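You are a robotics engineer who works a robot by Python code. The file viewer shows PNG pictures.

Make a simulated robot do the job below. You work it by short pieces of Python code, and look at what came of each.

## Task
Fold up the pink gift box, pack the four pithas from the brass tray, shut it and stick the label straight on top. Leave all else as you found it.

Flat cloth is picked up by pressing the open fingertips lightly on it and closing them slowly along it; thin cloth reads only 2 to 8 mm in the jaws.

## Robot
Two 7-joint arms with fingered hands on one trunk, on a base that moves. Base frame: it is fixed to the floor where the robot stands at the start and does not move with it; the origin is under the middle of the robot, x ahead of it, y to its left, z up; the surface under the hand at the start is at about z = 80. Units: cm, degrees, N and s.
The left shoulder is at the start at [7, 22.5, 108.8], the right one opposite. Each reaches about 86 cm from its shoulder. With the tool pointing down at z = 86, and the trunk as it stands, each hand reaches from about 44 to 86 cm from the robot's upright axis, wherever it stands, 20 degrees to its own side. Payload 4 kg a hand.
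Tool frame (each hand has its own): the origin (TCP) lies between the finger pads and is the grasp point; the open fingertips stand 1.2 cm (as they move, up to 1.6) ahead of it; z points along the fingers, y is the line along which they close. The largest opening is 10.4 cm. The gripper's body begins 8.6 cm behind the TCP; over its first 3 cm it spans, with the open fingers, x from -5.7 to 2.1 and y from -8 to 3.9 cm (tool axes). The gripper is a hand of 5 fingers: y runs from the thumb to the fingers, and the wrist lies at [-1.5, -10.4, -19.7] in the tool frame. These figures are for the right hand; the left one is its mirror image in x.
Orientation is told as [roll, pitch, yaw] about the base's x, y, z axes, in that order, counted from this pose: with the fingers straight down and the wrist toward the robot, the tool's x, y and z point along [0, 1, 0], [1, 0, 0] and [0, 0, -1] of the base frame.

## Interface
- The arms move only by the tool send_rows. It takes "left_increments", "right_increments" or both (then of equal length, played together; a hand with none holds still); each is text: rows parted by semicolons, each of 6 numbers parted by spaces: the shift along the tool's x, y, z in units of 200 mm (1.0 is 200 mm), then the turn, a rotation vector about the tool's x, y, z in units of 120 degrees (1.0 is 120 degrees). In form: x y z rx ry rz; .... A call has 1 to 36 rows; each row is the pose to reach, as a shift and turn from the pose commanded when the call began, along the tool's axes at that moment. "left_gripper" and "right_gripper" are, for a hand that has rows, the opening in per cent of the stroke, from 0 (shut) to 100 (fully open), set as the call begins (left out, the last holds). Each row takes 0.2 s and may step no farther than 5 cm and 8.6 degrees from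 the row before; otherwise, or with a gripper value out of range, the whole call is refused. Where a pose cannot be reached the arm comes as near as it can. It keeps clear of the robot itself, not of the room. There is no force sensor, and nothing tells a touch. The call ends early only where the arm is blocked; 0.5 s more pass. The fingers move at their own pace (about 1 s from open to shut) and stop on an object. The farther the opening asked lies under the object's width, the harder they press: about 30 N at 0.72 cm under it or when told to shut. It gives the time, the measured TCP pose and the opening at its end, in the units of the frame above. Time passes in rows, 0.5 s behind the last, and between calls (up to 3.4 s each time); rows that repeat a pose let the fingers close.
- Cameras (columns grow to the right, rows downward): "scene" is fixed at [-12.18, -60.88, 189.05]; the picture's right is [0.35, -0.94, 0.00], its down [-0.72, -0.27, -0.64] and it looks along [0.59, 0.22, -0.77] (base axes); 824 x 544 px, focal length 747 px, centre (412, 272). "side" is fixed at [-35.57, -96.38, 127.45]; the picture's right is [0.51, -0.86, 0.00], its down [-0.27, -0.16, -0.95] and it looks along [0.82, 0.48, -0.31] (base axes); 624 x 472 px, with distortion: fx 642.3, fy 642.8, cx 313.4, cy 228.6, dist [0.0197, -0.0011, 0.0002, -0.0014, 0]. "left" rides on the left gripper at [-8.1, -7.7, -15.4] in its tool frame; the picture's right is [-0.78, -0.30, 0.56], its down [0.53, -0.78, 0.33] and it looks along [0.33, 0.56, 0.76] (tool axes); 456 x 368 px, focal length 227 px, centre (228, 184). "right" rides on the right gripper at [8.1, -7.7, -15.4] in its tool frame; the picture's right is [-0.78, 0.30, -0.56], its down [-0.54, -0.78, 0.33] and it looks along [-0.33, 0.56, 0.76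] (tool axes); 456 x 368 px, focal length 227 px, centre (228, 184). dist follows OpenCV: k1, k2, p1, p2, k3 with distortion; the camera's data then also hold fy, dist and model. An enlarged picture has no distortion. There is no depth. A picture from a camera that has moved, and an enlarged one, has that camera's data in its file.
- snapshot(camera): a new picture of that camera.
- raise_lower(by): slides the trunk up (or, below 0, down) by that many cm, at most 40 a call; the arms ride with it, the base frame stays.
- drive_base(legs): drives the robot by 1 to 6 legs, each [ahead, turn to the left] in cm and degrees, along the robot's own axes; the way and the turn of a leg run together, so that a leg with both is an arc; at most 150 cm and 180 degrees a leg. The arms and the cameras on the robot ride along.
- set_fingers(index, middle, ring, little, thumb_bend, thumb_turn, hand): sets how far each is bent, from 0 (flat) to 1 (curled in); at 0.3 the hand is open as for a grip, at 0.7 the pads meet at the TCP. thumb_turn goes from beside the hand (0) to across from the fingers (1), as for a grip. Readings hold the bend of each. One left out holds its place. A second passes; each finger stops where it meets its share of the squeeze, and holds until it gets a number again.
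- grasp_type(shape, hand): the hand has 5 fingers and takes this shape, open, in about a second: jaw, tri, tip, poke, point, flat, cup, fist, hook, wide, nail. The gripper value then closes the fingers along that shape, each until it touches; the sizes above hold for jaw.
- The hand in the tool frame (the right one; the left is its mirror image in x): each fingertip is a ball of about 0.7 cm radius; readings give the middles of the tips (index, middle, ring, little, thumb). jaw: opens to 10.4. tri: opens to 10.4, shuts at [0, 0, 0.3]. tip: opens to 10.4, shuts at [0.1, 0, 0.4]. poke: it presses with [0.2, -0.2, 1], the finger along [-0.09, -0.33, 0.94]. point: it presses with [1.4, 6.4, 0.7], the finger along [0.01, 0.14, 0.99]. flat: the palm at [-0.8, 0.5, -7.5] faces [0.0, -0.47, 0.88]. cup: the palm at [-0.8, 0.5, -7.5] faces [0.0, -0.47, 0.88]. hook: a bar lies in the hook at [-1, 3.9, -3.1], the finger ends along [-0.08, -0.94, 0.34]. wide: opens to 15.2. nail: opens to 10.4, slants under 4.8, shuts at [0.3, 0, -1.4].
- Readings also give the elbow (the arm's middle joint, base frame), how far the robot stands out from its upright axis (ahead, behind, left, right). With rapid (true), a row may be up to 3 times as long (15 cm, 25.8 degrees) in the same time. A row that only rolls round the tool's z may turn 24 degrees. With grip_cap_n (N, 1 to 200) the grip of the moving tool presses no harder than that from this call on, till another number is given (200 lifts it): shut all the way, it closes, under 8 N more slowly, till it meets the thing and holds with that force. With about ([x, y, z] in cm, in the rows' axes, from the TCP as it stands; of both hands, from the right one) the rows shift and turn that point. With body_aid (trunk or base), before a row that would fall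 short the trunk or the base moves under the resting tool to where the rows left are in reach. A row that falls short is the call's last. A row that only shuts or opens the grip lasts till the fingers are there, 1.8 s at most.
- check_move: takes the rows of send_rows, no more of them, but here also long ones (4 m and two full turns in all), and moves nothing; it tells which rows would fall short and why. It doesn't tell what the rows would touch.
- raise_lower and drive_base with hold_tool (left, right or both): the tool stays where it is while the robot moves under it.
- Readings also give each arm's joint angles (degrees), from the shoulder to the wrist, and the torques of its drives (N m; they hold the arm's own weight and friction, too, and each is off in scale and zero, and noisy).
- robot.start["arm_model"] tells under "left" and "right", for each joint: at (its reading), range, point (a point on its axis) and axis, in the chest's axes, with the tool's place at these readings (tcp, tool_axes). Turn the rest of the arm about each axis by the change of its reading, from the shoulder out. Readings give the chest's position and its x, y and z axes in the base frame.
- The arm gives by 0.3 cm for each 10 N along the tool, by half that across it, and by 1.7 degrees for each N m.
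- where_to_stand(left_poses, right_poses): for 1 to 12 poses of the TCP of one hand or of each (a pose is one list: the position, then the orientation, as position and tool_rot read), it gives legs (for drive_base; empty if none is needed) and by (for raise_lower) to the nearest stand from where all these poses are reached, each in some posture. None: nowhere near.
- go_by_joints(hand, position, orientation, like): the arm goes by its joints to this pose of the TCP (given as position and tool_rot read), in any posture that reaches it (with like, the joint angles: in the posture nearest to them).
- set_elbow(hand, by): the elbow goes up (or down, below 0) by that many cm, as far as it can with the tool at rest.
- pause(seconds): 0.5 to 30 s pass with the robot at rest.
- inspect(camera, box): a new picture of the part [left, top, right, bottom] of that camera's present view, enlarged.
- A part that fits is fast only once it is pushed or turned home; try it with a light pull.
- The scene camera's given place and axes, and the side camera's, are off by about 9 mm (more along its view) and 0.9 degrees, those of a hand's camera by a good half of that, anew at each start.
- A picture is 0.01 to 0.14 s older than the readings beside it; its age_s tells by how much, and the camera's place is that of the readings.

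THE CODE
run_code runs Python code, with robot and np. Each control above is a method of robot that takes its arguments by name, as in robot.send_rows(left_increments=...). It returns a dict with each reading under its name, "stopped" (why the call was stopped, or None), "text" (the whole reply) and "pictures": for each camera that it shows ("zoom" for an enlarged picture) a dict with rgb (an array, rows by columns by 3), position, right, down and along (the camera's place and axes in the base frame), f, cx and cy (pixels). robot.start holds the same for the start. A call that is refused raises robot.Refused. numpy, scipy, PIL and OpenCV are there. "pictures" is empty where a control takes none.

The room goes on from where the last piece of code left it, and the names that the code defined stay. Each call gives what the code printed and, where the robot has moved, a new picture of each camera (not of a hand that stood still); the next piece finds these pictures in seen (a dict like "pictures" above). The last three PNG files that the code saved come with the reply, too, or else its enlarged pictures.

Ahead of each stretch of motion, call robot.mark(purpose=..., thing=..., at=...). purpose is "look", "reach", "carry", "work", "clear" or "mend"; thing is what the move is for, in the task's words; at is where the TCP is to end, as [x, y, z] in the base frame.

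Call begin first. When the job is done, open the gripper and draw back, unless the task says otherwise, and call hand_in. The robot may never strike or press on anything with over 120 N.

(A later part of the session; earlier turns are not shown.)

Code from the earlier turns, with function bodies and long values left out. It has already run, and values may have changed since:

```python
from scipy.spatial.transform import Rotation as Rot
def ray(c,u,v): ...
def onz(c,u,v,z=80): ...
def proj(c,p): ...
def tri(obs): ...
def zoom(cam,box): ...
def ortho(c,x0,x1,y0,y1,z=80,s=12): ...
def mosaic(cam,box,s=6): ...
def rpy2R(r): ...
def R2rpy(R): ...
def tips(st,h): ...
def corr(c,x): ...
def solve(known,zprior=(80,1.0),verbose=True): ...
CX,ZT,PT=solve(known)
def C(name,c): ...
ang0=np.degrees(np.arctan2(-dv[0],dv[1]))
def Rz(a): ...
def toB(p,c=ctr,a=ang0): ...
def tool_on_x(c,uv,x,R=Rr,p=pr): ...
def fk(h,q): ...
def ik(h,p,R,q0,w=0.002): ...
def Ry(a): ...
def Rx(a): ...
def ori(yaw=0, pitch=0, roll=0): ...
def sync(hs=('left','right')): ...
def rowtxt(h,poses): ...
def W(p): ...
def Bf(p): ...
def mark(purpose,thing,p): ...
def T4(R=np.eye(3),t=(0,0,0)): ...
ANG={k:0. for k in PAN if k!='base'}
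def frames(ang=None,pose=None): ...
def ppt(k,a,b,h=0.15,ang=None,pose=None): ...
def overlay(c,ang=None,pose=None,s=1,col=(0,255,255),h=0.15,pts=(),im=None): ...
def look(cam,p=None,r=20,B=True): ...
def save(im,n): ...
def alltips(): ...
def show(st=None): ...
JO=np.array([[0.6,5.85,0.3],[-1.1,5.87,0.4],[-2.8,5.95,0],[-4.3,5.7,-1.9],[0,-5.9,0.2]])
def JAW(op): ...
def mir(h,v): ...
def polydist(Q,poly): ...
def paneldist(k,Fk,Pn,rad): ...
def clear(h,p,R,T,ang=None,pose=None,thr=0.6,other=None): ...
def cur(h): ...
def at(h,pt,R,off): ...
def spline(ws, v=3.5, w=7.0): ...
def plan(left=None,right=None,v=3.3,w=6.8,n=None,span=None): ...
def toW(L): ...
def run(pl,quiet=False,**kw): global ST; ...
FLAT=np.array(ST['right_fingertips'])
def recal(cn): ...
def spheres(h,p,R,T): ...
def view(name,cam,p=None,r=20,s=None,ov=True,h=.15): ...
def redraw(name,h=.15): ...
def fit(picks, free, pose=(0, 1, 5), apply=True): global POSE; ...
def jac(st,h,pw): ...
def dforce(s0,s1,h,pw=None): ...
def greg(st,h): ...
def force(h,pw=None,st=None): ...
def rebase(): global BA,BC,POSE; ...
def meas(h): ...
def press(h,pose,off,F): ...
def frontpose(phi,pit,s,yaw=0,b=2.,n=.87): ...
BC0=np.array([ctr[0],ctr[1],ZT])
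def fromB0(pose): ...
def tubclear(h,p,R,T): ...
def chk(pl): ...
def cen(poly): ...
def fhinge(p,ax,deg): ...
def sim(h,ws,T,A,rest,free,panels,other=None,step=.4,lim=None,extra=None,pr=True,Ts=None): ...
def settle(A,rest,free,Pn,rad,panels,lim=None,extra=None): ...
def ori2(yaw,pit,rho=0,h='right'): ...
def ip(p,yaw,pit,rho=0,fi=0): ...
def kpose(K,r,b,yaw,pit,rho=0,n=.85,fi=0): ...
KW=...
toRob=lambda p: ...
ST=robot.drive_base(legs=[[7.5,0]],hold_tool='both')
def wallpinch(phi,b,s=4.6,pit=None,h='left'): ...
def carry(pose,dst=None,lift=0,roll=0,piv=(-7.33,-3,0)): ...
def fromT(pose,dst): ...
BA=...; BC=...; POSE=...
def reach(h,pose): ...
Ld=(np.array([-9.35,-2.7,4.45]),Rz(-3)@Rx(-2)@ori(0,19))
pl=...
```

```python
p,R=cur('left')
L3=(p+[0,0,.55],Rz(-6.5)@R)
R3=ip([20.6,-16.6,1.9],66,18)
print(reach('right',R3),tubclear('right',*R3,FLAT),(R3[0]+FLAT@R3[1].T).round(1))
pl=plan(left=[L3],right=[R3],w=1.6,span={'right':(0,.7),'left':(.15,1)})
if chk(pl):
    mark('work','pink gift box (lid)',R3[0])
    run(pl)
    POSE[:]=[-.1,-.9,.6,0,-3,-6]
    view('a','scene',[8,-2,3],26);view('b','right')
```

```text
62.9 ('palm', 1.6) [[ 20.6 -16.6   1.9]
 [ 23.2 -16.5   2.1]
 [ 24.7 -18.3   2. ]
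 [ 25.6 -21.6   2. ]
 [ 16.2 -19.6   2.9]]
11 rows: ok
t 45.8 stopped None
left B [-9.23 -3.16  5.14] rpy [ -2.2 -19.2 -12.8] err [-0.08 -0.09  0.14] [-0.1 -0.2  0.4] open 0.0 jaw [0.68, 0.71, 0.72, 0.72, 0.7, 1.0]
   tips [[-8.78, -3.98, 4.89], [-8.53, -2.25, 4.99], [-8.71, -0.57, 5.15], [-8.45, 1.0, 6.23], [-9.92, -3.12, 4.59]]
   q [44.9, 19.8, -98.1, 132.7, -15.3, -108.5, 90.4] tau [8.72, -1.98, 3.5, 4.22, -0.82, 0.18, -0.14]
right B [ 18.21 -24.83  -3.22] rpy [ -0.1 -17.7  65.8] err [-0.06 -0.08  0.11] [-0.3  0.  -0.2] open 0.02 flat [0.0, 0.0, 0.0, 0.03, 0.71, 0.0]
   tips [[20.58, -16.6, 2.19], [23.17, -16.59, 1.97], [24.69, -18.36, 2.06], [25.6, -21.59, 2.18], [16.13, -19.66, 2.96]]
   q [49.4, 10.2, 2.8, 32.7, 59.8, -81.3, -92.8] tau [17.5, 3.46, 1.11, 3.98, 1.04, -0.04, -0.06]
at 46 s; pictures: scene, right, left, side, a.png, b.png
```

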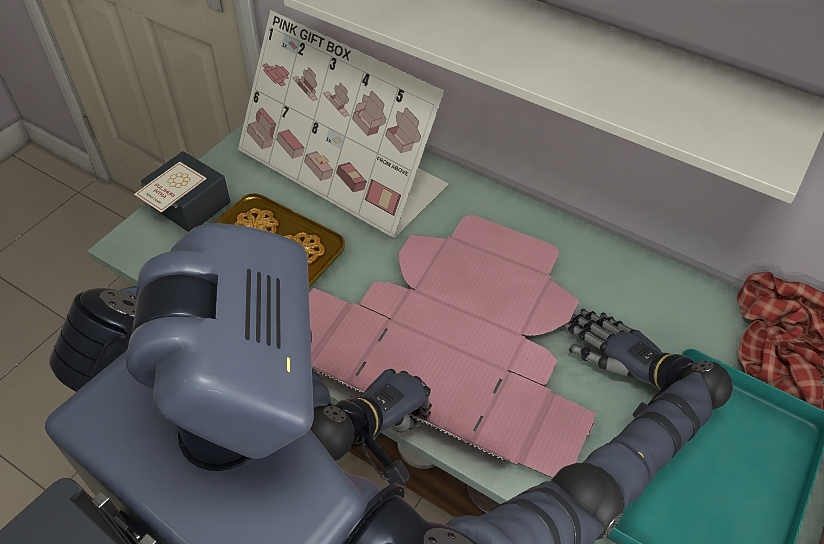

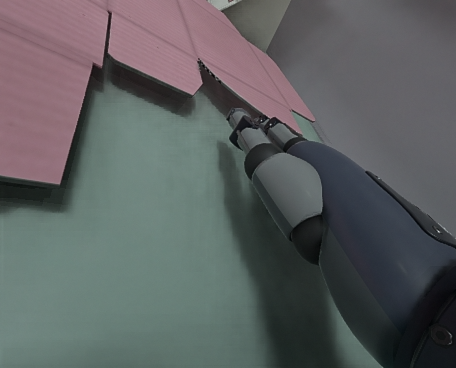

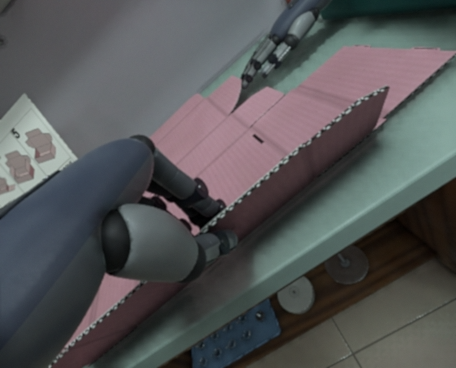

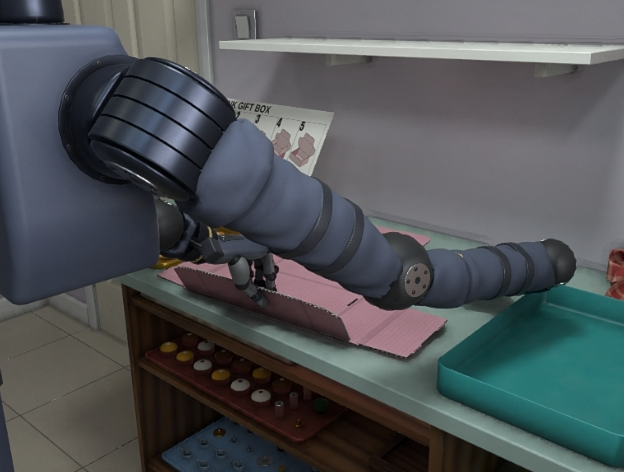

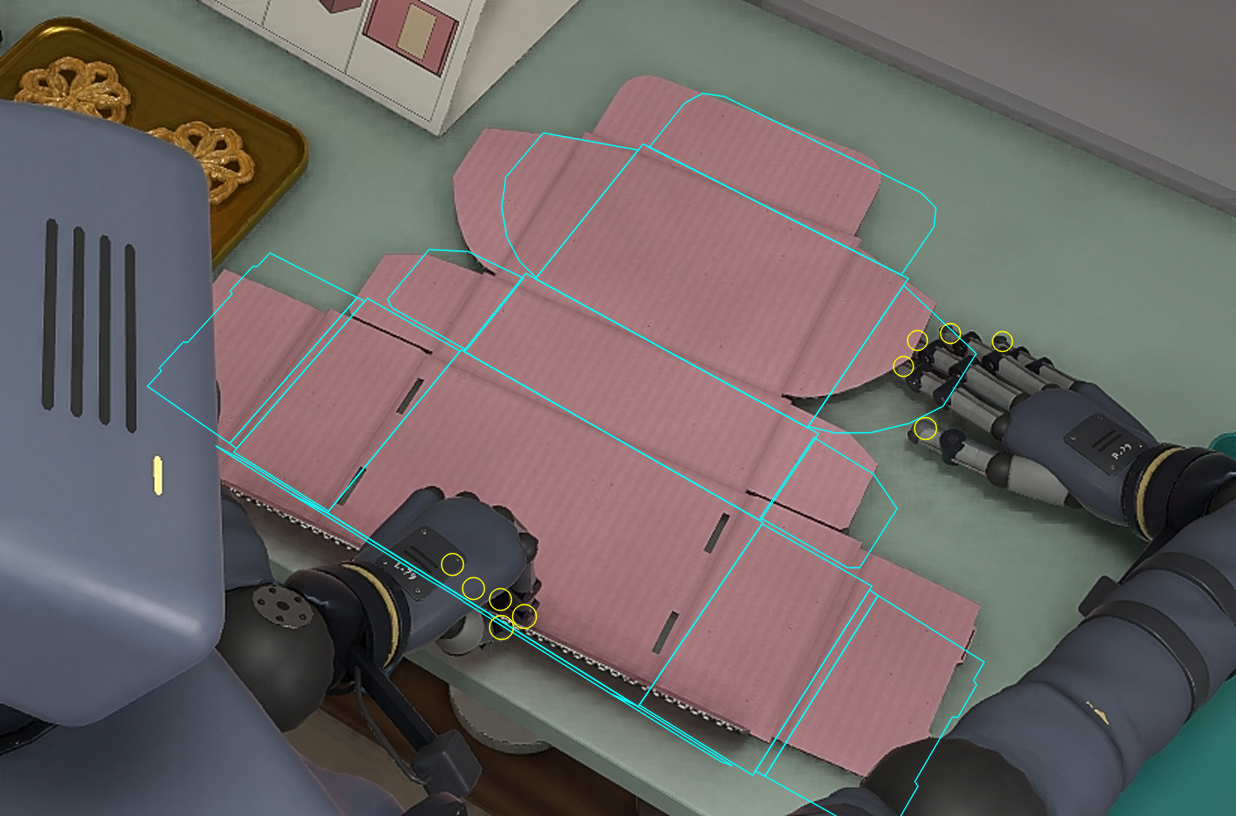

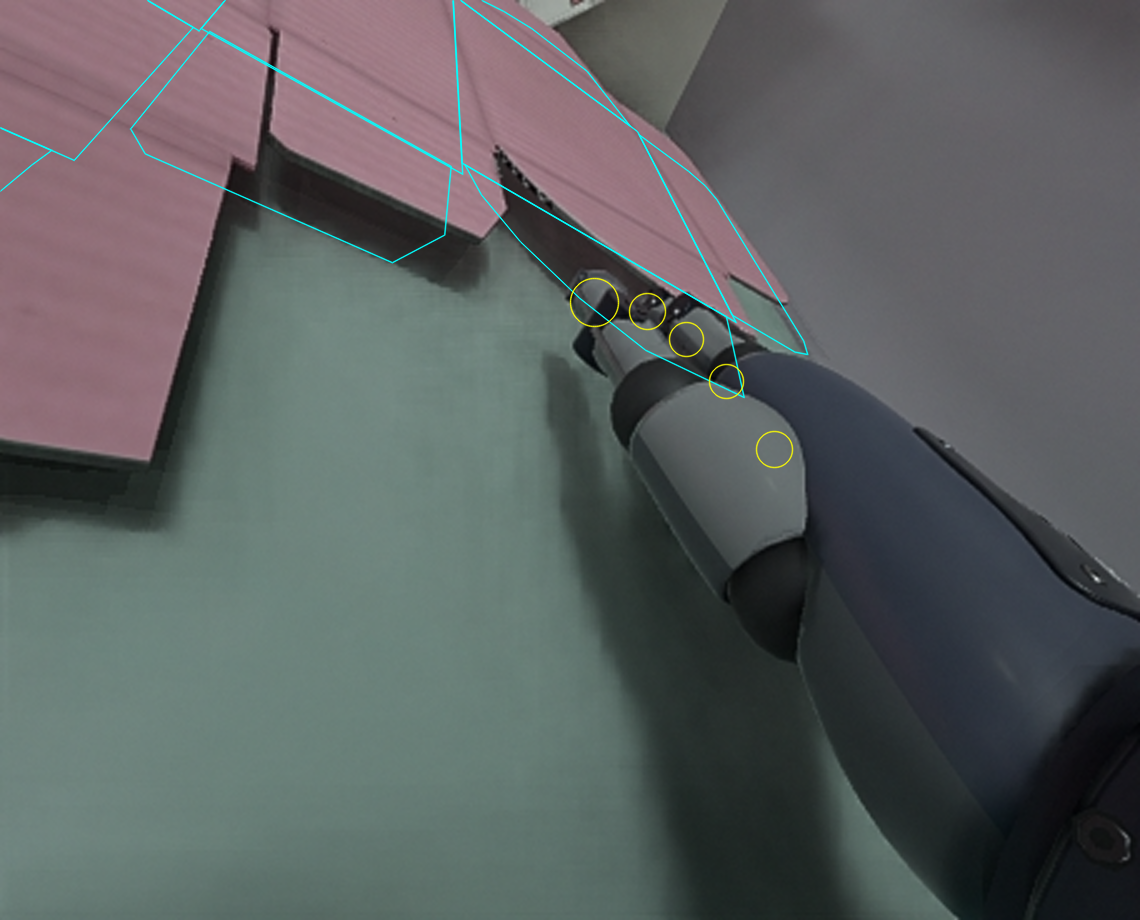

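```python
POSE[:]=[0,0,.5,0,-2,0]
fit([('a','wR',(25.43,-17),(935,301)),('a','lid',(28.45,-10.5),(861,238)),('a','lid',(14.8,-10.5),(782,396)),('a','lid',(14.8,10.5),(495,274)),('a','wL',(25.43,17),(484,129)),('a','wL',(20.7,17.03),(454,176)),
('a','base',(7.33,11.35),(433,353)),('a','base',(7.33,-11.35),(745,490)),('a','eKR',(12.72,-17.97),(877,464)),('a','iR',(6.5,-27.03),(979,606)),('a','oR',(-7.2,-19.17),(768,741)),('a','iL',(6.5,27.03),(225,270)),('a','base',(-2.3,-10.7),(672,612)),
('b','lid',(14.8,-10.5),(496,146)),('b','eKR',(12.72,-17.97),(483,238)),('b','iR',(6.5,-27.03),(150,459))],['K','wR'],pose=range(6))
rebase();show()
for k,q in [('wR',(25.43,-17)),('wR',(20.7,-17.03)),('base',(7.33,-11.5)),('base',(-7.33,-11.5)),('base',(-7.33,11.5))]: print(k,q,ppt(k,*q,0).round(2))
print('table edge',Bf([42.71,-15.43,ZT]).round(1),Bf([34.97,-56.88,ZT]).round(1))
for a0,pit,yaw in [(-8.3,-3,-8),(-8.0,-3,-8),(-8.2,0,-8),(-7.8,-6,-8)]:
    LH=at('left',[a0+5.9,-2.5,1.0],ori(yaw,pit),JO[1])
    print(a0,pit,LH[0].round(2),(LH[0]+mir('left',JO)@LH[1].T).round(2).tolist(),clear('left',*LH,JO,{'F':58},np.zeros(6),thr=1))
    chk(plan(left=[LH]))
```

```text
pose [ 0.13  0.04  0.38 -0.71 -4.28  0.51] {'K': 0.7, 'wR': 6.1} res [0.05 0.03 0.26 0.12 0.06 0.08 0.14 0.09 0.04 0.12 0.05 0.23 0.05 0.09
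 0.34 0.26]
box [ 49.76 -40.79  79.79] -6.91
t 45.8 stopped None
left B [-9.38 -3.12  5.14] rpy [ -2.2 -19.2 -13.3] err [-0.08 -0.09  0.14] [-0.1 -0.2  0.4] open 0.0 jaw [0.68, 0.71, 0.72, 0.72, 0.7, 1.0]
   tips [[-8.94, -3.94, 4.89], [-8.68, -2.21, 4.99], [-8.84, -0.53, 5.15], [-8.57, 1.03, 6.23], [-10.08, -3.07, 4.59]]
   q [44.9, 19.8, -98.1, 132.7, -15.3, -108.5, 90.4] tau [8.72, -1.98, 3.5, 4.22, -0.82, 0.18, -0.14]
right B [ 17.86 -25.03  -3.22] rpy [ -0.1 -17.7  65.3] err [-0.06 -0.07  0.11] [-0.3  0.  -0.2] open 0.02 flat [0.0, 0.0, 0.0, 0.03, 0.71, 0.0]
   tips [[20.3, -16.81, 2.19], [22.89, -16.83, 1.97], [24.39, -18.62, 2.06], [25.28, -21.85, 2.18], [15.83, -19.84, 2.96]]
   q [49.4, 10.2, 2.8, 32.7, 59.8, -81.3, -92.8] tau [17.5, 3.46, 1.11, 3.98, 1.04, -0.04, -0.06]
wR (25.43, -17) [ 25.28 -16.97   3.29]
wR (20.7, -17.03) [ 20.57 -17.     2.93]
base (7.33, -11.5) [  7.3  -11.5    1.07]
base (-7.33, -11.5) [ -7.32 -11.5   -0.02]
base (-7.33, 11.5) [-7.3  11.5  -0.31]
table edge [-10.   24.3   0. ] [-12.7 -17.8   0. ]
-8.3 -3 [-8.34 -2.78  1.71] [[-2.65, -4.18, 1.1], [-2.4, -2.5, 1.0], [-2.06, -0.83, 1.4], [-2.0, 0.68, 3.31], [-14.18, -1.95, 1.82]] {'base': ('middle_tip', -0.0), 'F': ('thumbbase', 0.28), 'table': ('middle_tip', 0.3)}
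5 rows: ok
-8.0 -3 [-8.04 -2.78  1.71] [[-2.35, -4.18, 1.1], [-2.1, -2.5, 1.0], [-1.76, -0.83, 1.4], [-1.7, 0.68, 3.31], [-13.88, -1.95, 1.82]] {'base': ('middle_tip', -0.0), 'F': ('thumbbase', 0.03), 'table': ('middle_tip', 0.3)}
5 rows: ok
-8.2 0 [-8.27 -2.77  1.4 ] [[-2.56, -4.18, 1.1], [-2.3, -2.5, 1.0], [-1.98, -0.83, 1.4], [-2.02, 0.69, 3.3], [-14.11, -1.95, 1.2]] {'base': ('middle_tip', 0.0), 'F': ('thumbbase', 0.28), 'table': ('middle_tip', 0.3)}
4 rows: ok
-7.8 -6 [-7.79 -2.78  2.01] [[-2.15, -4.18, 1.1], [-1.9, -2.5, 1.0], [-1.54, -0.83, 1.39], [-1.38, 0.66, 3.31], [-13.62, -1.96, 2.43]] {'base': ('middle_tip', 0.0), 'F': ('thumb', -0.01), 'table': ('middle_tip', 0.3)}
5 rows: ok
at 46 s; pictures: scene, side
```

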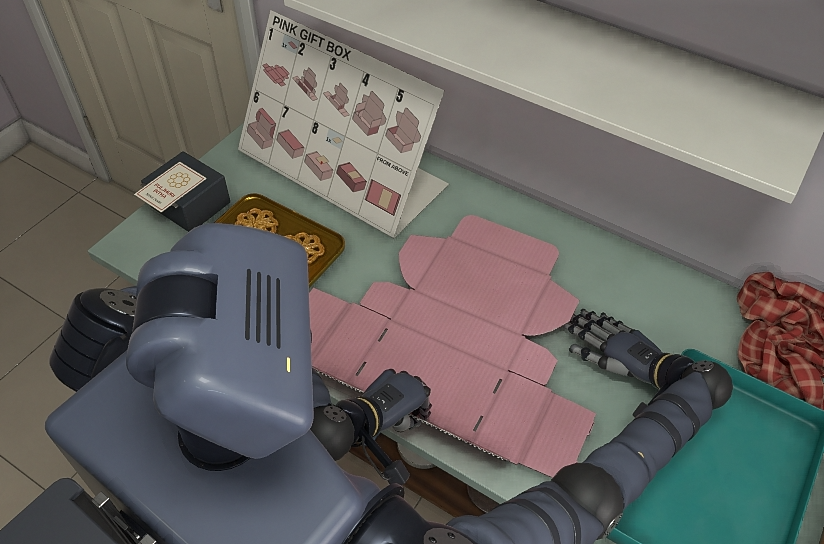

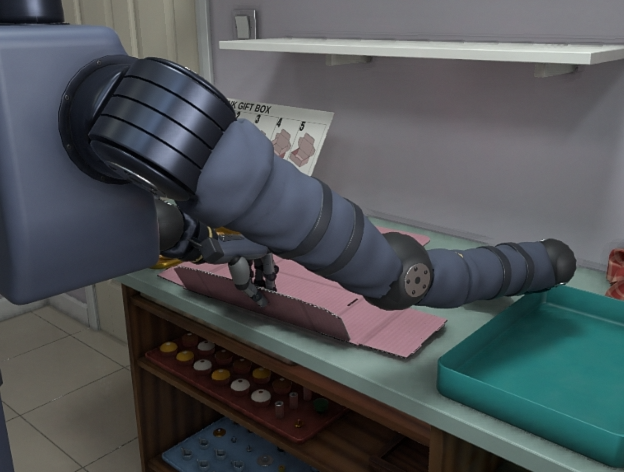

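```python
def press(h,pose,off,F):
    p,R=pose[:2];F=np.array(F,float);c=p+R@mir(h,[-1.5,-8,-16]);t=p+R@mir(h,off)
    Q=Rot.from_rotvec(np.radians(1.25)*np.cross((t-c)/100,F)).as_matrix()
    return (c+Q@(p-c)+F*[.02,.02,.042],Q@R)
LH=at('left',[-2.35,-2.5,1.0],ori(-8,-3),JO[1])
LHp=press('left',LH,JO[1],[0,0,-20]);print((LHp[0]+LHp[1]@mir('left',JO[1])).round(2))
pl=plan(left=[(np.array([-9.1,-3,4.5]),ori(-11,10),.35),(LH[0]+[0,0,.7],LH[1],1.),LHp+(.5,)],right=[(cur('right')[0]+[.15,.5,0],cur('right')[1])],span={'right':(.7,1)},w=4)
if chk(pl):
    mark('reach','pink gift box (base)',LH[0])
    run(pl,left_gripper=100,grip_cap_n=200)
    print('L force',force('left',tips(ST,'left')[1]))
    POSE[:]=0;ANG.update(K=7,lid=2,wR=10,F=58)
    view('a','scene',[8,-2,3],26);view('b','right');view('c','left',[22,-17,2],8,ov=False)
```

```text
[-3.33 -2.33 -0.55]
12 rows: ok
t 49.5 stopped None
left B [-9.05 -2.79  1.84] rpy [-0.   2.4 -7.5] err [ 0.17 -0.18  1.36] [-0.6 -3.8  0.5] open 10.41 jaw [0.3, 0.28, 0.3, 0.3, 0.3, 0.97]
   tips [[-3.32, -4.22, 1.35], [-2.66, -2.47, 1.29], [-2.74, -0.91, 1.56], [-2.72, 0.71, 3.59], [-14.99, -1.99, 1.91]]
   q [41.5, 17.9, -82.1, 124.7, 9.8, -108.4, 86.6] tau [0.8, 1.0, -2.34, -2.12, 3.25, 0.26, -0.17]
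right B [ 18.01 -24.53  -3.28] rpy [ -0.3 -17.8  65.4] err [-0.07 -0.08  0.05] [-0.3 -0.2 -0.2] open 0.02 flat [0.0, 0.0, 0.0, 0.02, 0.71, 0.0]
   tips [[20.43, -16.18, 2.23], [22.95, -16.38, 1.83], [24.51, -18.12, 2.03], [25.4, -21.36, 2.15], [15.94, -19.35, 2.9]]
   q [50.4, 9.8, 2.7, 30.6, 59.7, -80.3, -93.7] tau [17.21, 4.22, 0.85, 3.94, 0.91, -0.06, -0.11]
L force (array([ -0.9,  -2.3, -25.2]), array([-0.33, -1.1 ,  0.33, -0.22,  0.01, -0.03, -0.05]))
at 50 s; pictures: scene, right, left, side, a.png, b.png, c.png
```

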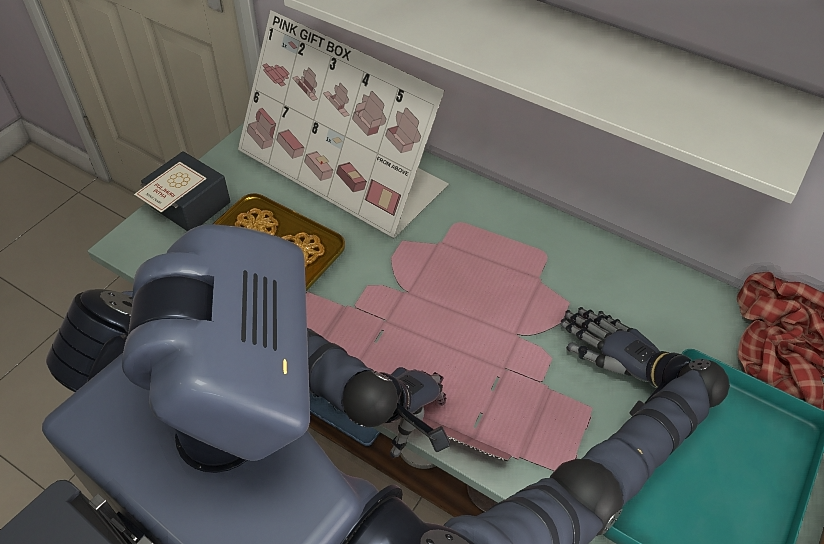

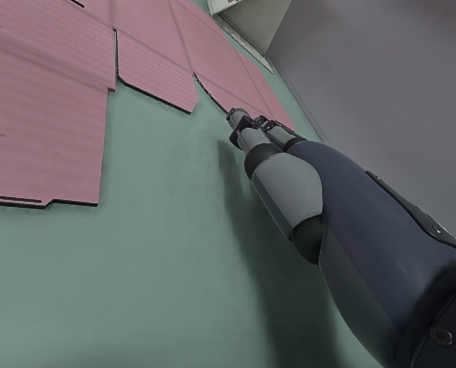

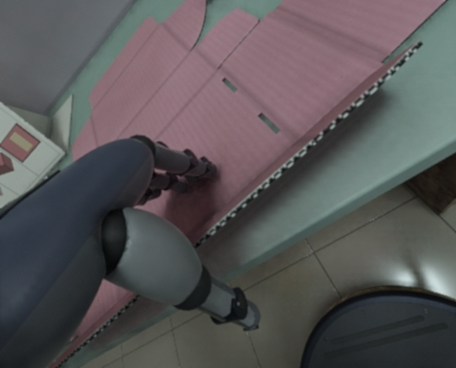

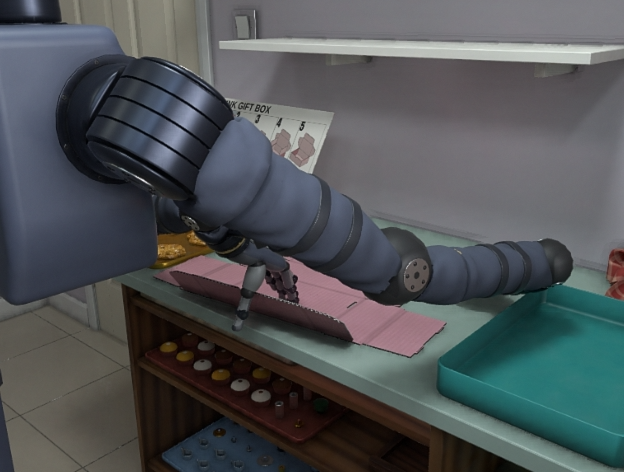

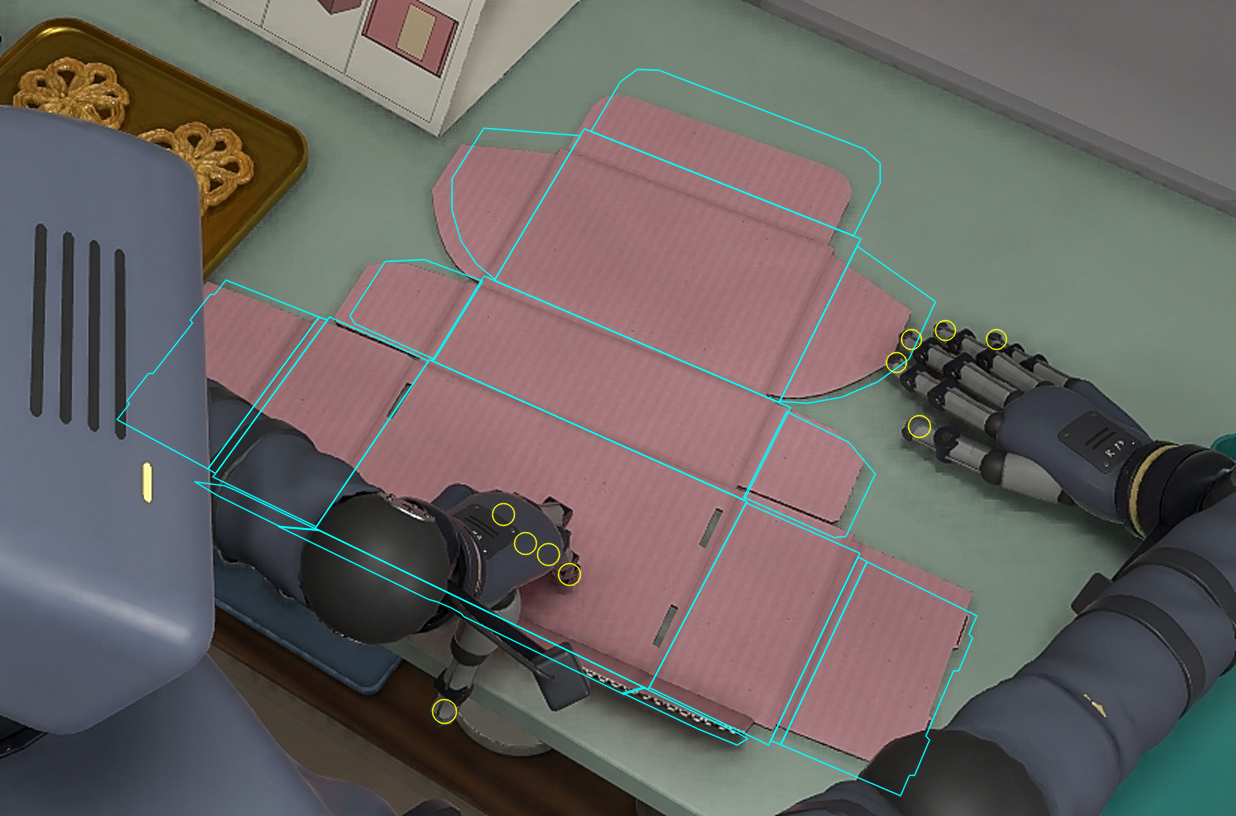

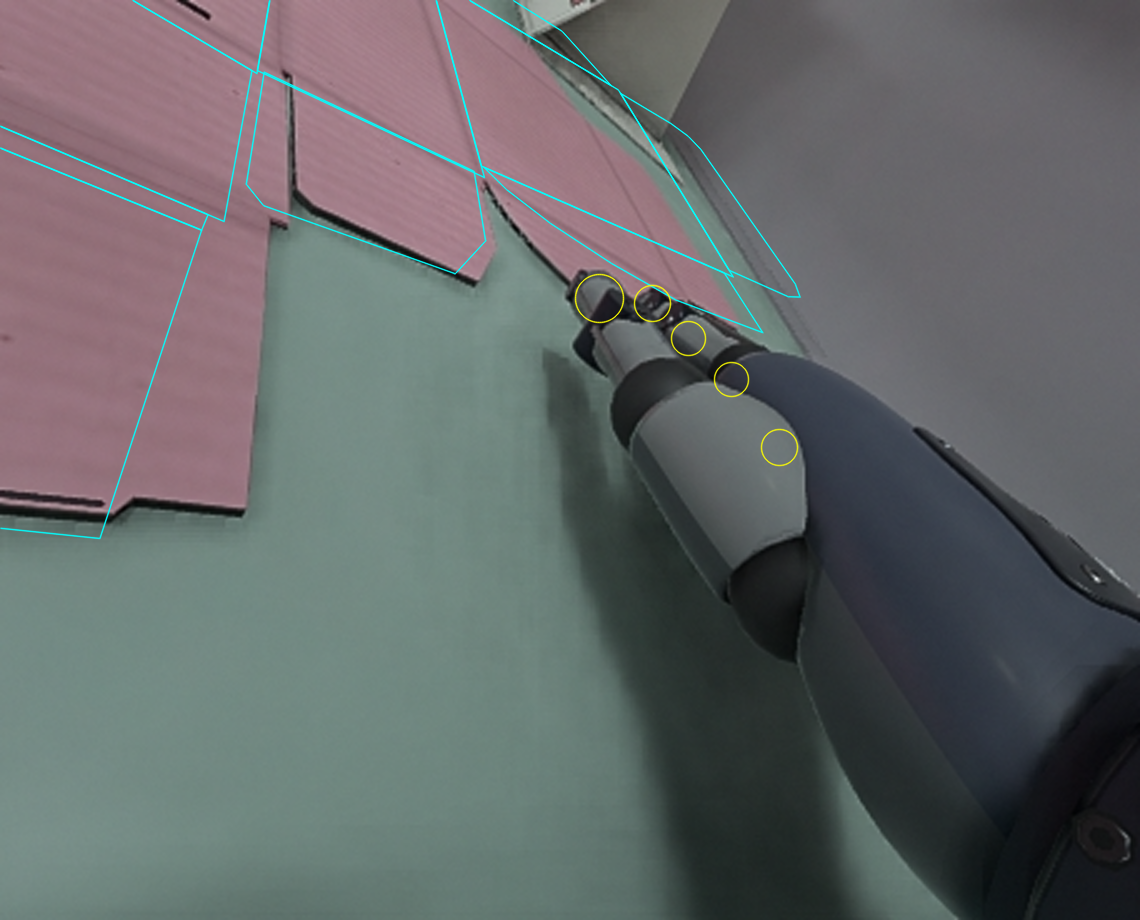

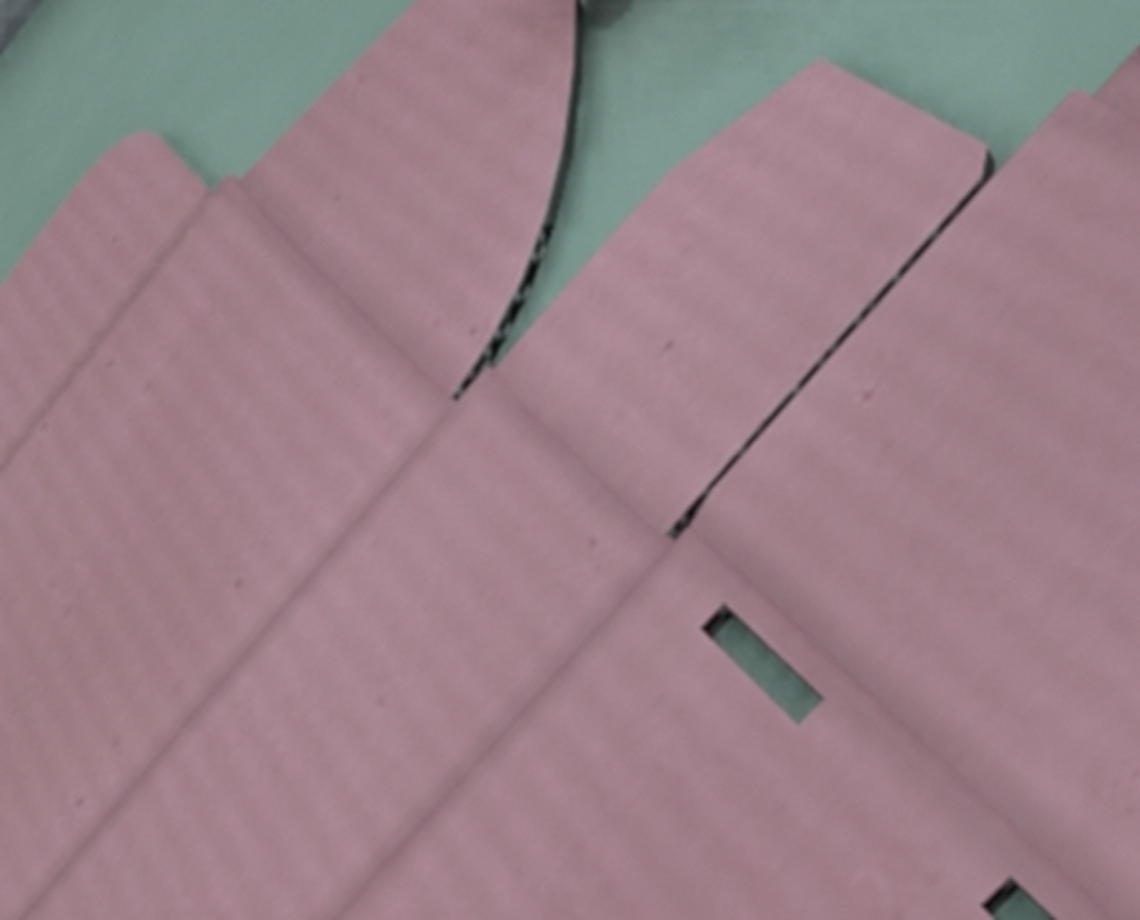

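```python
ANG.update(K=0,lid=0,wR=0,oR=0)
fit([('a','wR',(25.43,-17),(911,313)),('a','lid',(28.45,-10.5),(835,246)),('a','lid',(14.8,-10.5),(766,395)),('a','lid',(28.45,10.5),(560,150)),('a','wL',(25.43,17),(463,145)),('a','wL',(20.7,17.03),(432,192)),
('a','base',(7.33,11.35),(418,357)),('a','base',(7.33,-11.35),(737,486)),('a','eKR',(12.72,-17.97),(863,463)),('a','iR',(6.5,-27.03),(971,594)),('a','oR',(-7.2,-19.17),(768,727)),('a','base',(-2.3,-10.7),(671,605)),('a','eFR',(-12.78,-17.97,.15),(738,731))],['F'])
rebase();show()
print('table edge',Bf([42.71,-15.43,ZT]).round(1),Bf([34.97,-56.88,ZT]).round(1))
LP=wallpinch(61,-3,4.5,15)
D1=(BC0+Rz(ang0)@[-.3,.8,0],-16.5)
def tilt(pose,dst,pit,roll,piv=(35,8,0)):
    p,R=pose[:2];piv=np.array(piv,float);Q=Ry(pit)@Rx(roll);return fromT((piv+Q@(p-piv),Q@R),dst)
Lup=tilt(LP,D1,11,-7.5);print(Lup[0].round(1),R2rpy(Lup[1]).round(1))
Rpre=fromT(ip([22,-21,2.2],76,12),D1);Rin=fromT(ip([21.5,-10,1.6],78,18),D1)
print(reach('right',Rpre),reach('right',Rin),tubclear('right',*Rpre,FLAT),tubclear('right',*Rin,FLAT))
chk(plan(left=[LP,(LP[0]+[0,0,3],LP[1]),Lup],right=[Rpre,Rin]))
```

```text
pose [0.14 0.58 0.   0.   0.   2.25] {'F': 57.6} res [0.02 0.16 0.07 0.18 0.1  0.09 0.04 0.07 0.14 0.05 0.17 0.17 0.11]
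box [ 49.97 -40.22  79.79] -4.66
t 49.5 stopped None
left B [-9.31 -3.01  1.84] rpy [ 0.   2.4 -9.7] err [ 0.16 -0.18  1.36] [-0.8 -3.8  0.5] open 10.41 jaw [0.3, 0.28, 0.3, 0.3, 0.3, 0.97]
   tips [[-3.65, -4.67, 1.35], [-2.92, -2.95, 1.29], [-2.93, -1.38, 1.56], [-2.85, 0.24, 3.59], [-15.22, -1.98, 1.91]]
   q [41.5, 17.9, -82.1, 124.7, 9.8, -108.4, 86.6] tau [0.8, 1.0, -2.34, -2.12, 3.25, 0.26, -0.17]
right B [ 16.87 -25.8   -3.28] rpy [ -0.3 -17.8  63.2] err [-0.07 -0.08  0.05] [-0.3 -0.2 -0.2] open 0.02 flat [0.0, 0.0, 0.0, 0.02, 0.71, 0.0]
   tips [[19.62, -17.55, 2.23], [22.13, -17.85, 1.83], [23.62, -19.65, 2.03], [24.38, -22.92, 2.15], [15.01, -20.54, 2.9]]
   q [50.4, 9.8, 2.7, 30.6, 59.7, -80.3, -93.7] tau [17.21, 4.22, 0.85, 3.94, 0.91, -0.06, -0.11]
table edge [-9.2 24.1  0. ] [-13.6 -17.8   0. ]
[-7.5 -1.9 14.2] [-7.4 -3.9 -9.9]
64.1 63.3 ('thumbbase', 0.1) ('wrist', 1.9)
8 rows: ok
at 50 s; pictures: scene, side
```

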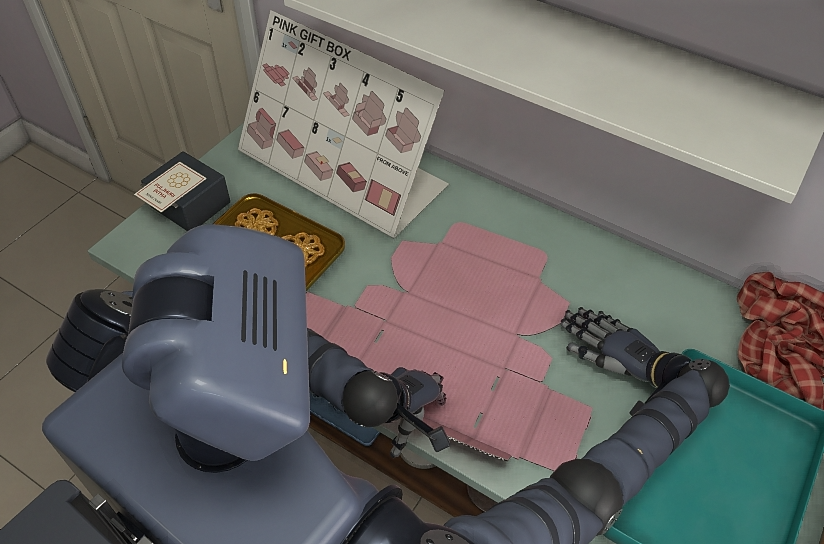

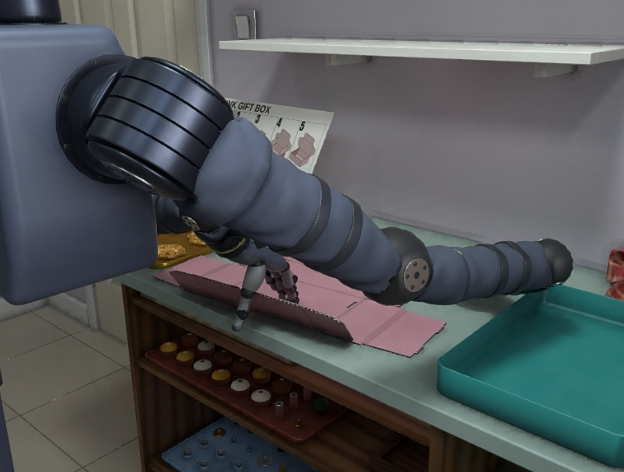

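```python
Rpre=fromT(ip([21,-20.6,2.3],71,8),D1);print(reach('right',Rpre),tubclear('right',*Rpre,FLAT))
m=meas('left')
pl=plan(left=[(m[0]+[.3,0,.7],m[1],1.),LP+(1.3,)],right=[Rpre+(1.8,)],w=5)
if chk(pl):
    print([tubclear('right',*r_,FLAT)[1] for r_ in pl['right']])
    mark('mend','pink gift box (front wall)',LP[0])
    run({k:v[:3] for k,v in pl.items()},quiet=True) if False else None
    run(pl,quiet=True,left_gripper=70)
    run({'left':[cur('left')]*2},left_gripper=0,grip_cap_n=30)
    view('a','left')
    pl=plan(left=[tilt(LP,(BC,BA-1),2.5,-1.5)+(1.2,),tilt(LP,D1,8,-5.5)+(1.5,),Lup+(1.2,)],w=3)
    if chk(pl):
        mark('mend','pink gift box',Lup[0])
        run(pl)
        BC,BA=D1[0].copy(),D1[1];POSE[:]=[.7,0,7.5,-6,10,0];ANG.update(K=2,F=60)
        view('a','scene',[8,-2,5],26);view('b','right');view('c','side',[8,-10,5],20)
```

```text
60.6 ('palm', 1.0)
8 rows: ok
[1.8, 1.9, 1.7, 1.3, 1.1, 1.2, 1.3, 1.0]
t 55.4 stopped None
left B [-9.68 -3.1   4.53] rpy [  0.1 -15.4   0.1] err [-0.07 -0.1   0.11] [ 0.1 -0.4  0.1] open 0.24 jaw [0.71, 0.71, 0.71, 0.47, 0.66, 1.0]
   tips [[-9.3, -3.73, 4.31], [-9.22, -2.1, 4.38], [-9.62, -0.45, 4.56], [-6.24, 1.15, 6.62], [-10.59, -3.08, 4.02]]
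   q [80.3, -1.7, -121.7, 125.5, 33.2, -115.2, 143.9] tau [10.31, -1.88, 3.57, 2.34, -0.04, -0.21, 0.0]
right B [ 13.25 -34.3   -1.4 ] rpy [ 0.  -7.9 59.3] err [ 0.12 -0.11 -0.  ] [-0.1  0.1  0.1] open 0.02 flat [0.0, 0.0, 0.0, 0.02, 0.71, 0.0]
   tips [[16.98, -25.56, 2.56], [19.42, -26.1, 2.0], [20.81, -27.96, 2.34], [21.39, -31.22, 2.89], [12.28, -28.08, 4.04]]
   q [45.6, 17.1, 1.3, 45.1, 55.6, -86.8, -83.8] tau [16.39, 5.46, 1.4, 3.92, 0.82, 0.11, -0.09]
10 rows: ok
t 57.9 stopped None
left B [-7.67 -1.99 14.33] rpy [-7.3 -3.9 -9.8] err [-0.16 -0.05  0.11] [ 0.1 -0.   0.1] open 0.07 jaw [0.7, 0.72, 0.72, 0.49, 0.66, 1.0]
   tips [[-7.41, -2.68, 14.04], [-7.21, -1.01, 13.94], [-7.32, 0.69, 14.03], [-3.38, 1.65, 15.24], [-8.51, -1.95, 14.21]]
   q [95.2, 19.0, -106.8, 138.8, 43.9, -94.0, 126.9] tau [12.55, -0.17, 5.15, 0.03, -0.77, -0.45, -0.03]
right B [ 13.26 -34.3   -1.41] rpy [ 0.1 -7.9 59.3] err [ 0.13 -0.11 -0.01] [-0.   0.1  0.1] open 0.02 flat [0.0, 0.0, 0.0, 0.02, 0.71, 0.0]
   tips [[17.0, -25.56, 2.55], [19.43, -26.1, 1.99], [20.83, -27.96, 2.33], [21.47, -31.24, 2.85], [12.3, -28.08, 4.04]]
   q [45.6, 17.1, 1.2, 45.0, 55.6, -86.7, -83.9] tau [16.09, 5.81, 1.35, 4.04, 0.81, 0.06, -0.07]
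at 58 s; pictures: scene, right, left, side, a.png, b.png, c.png
```

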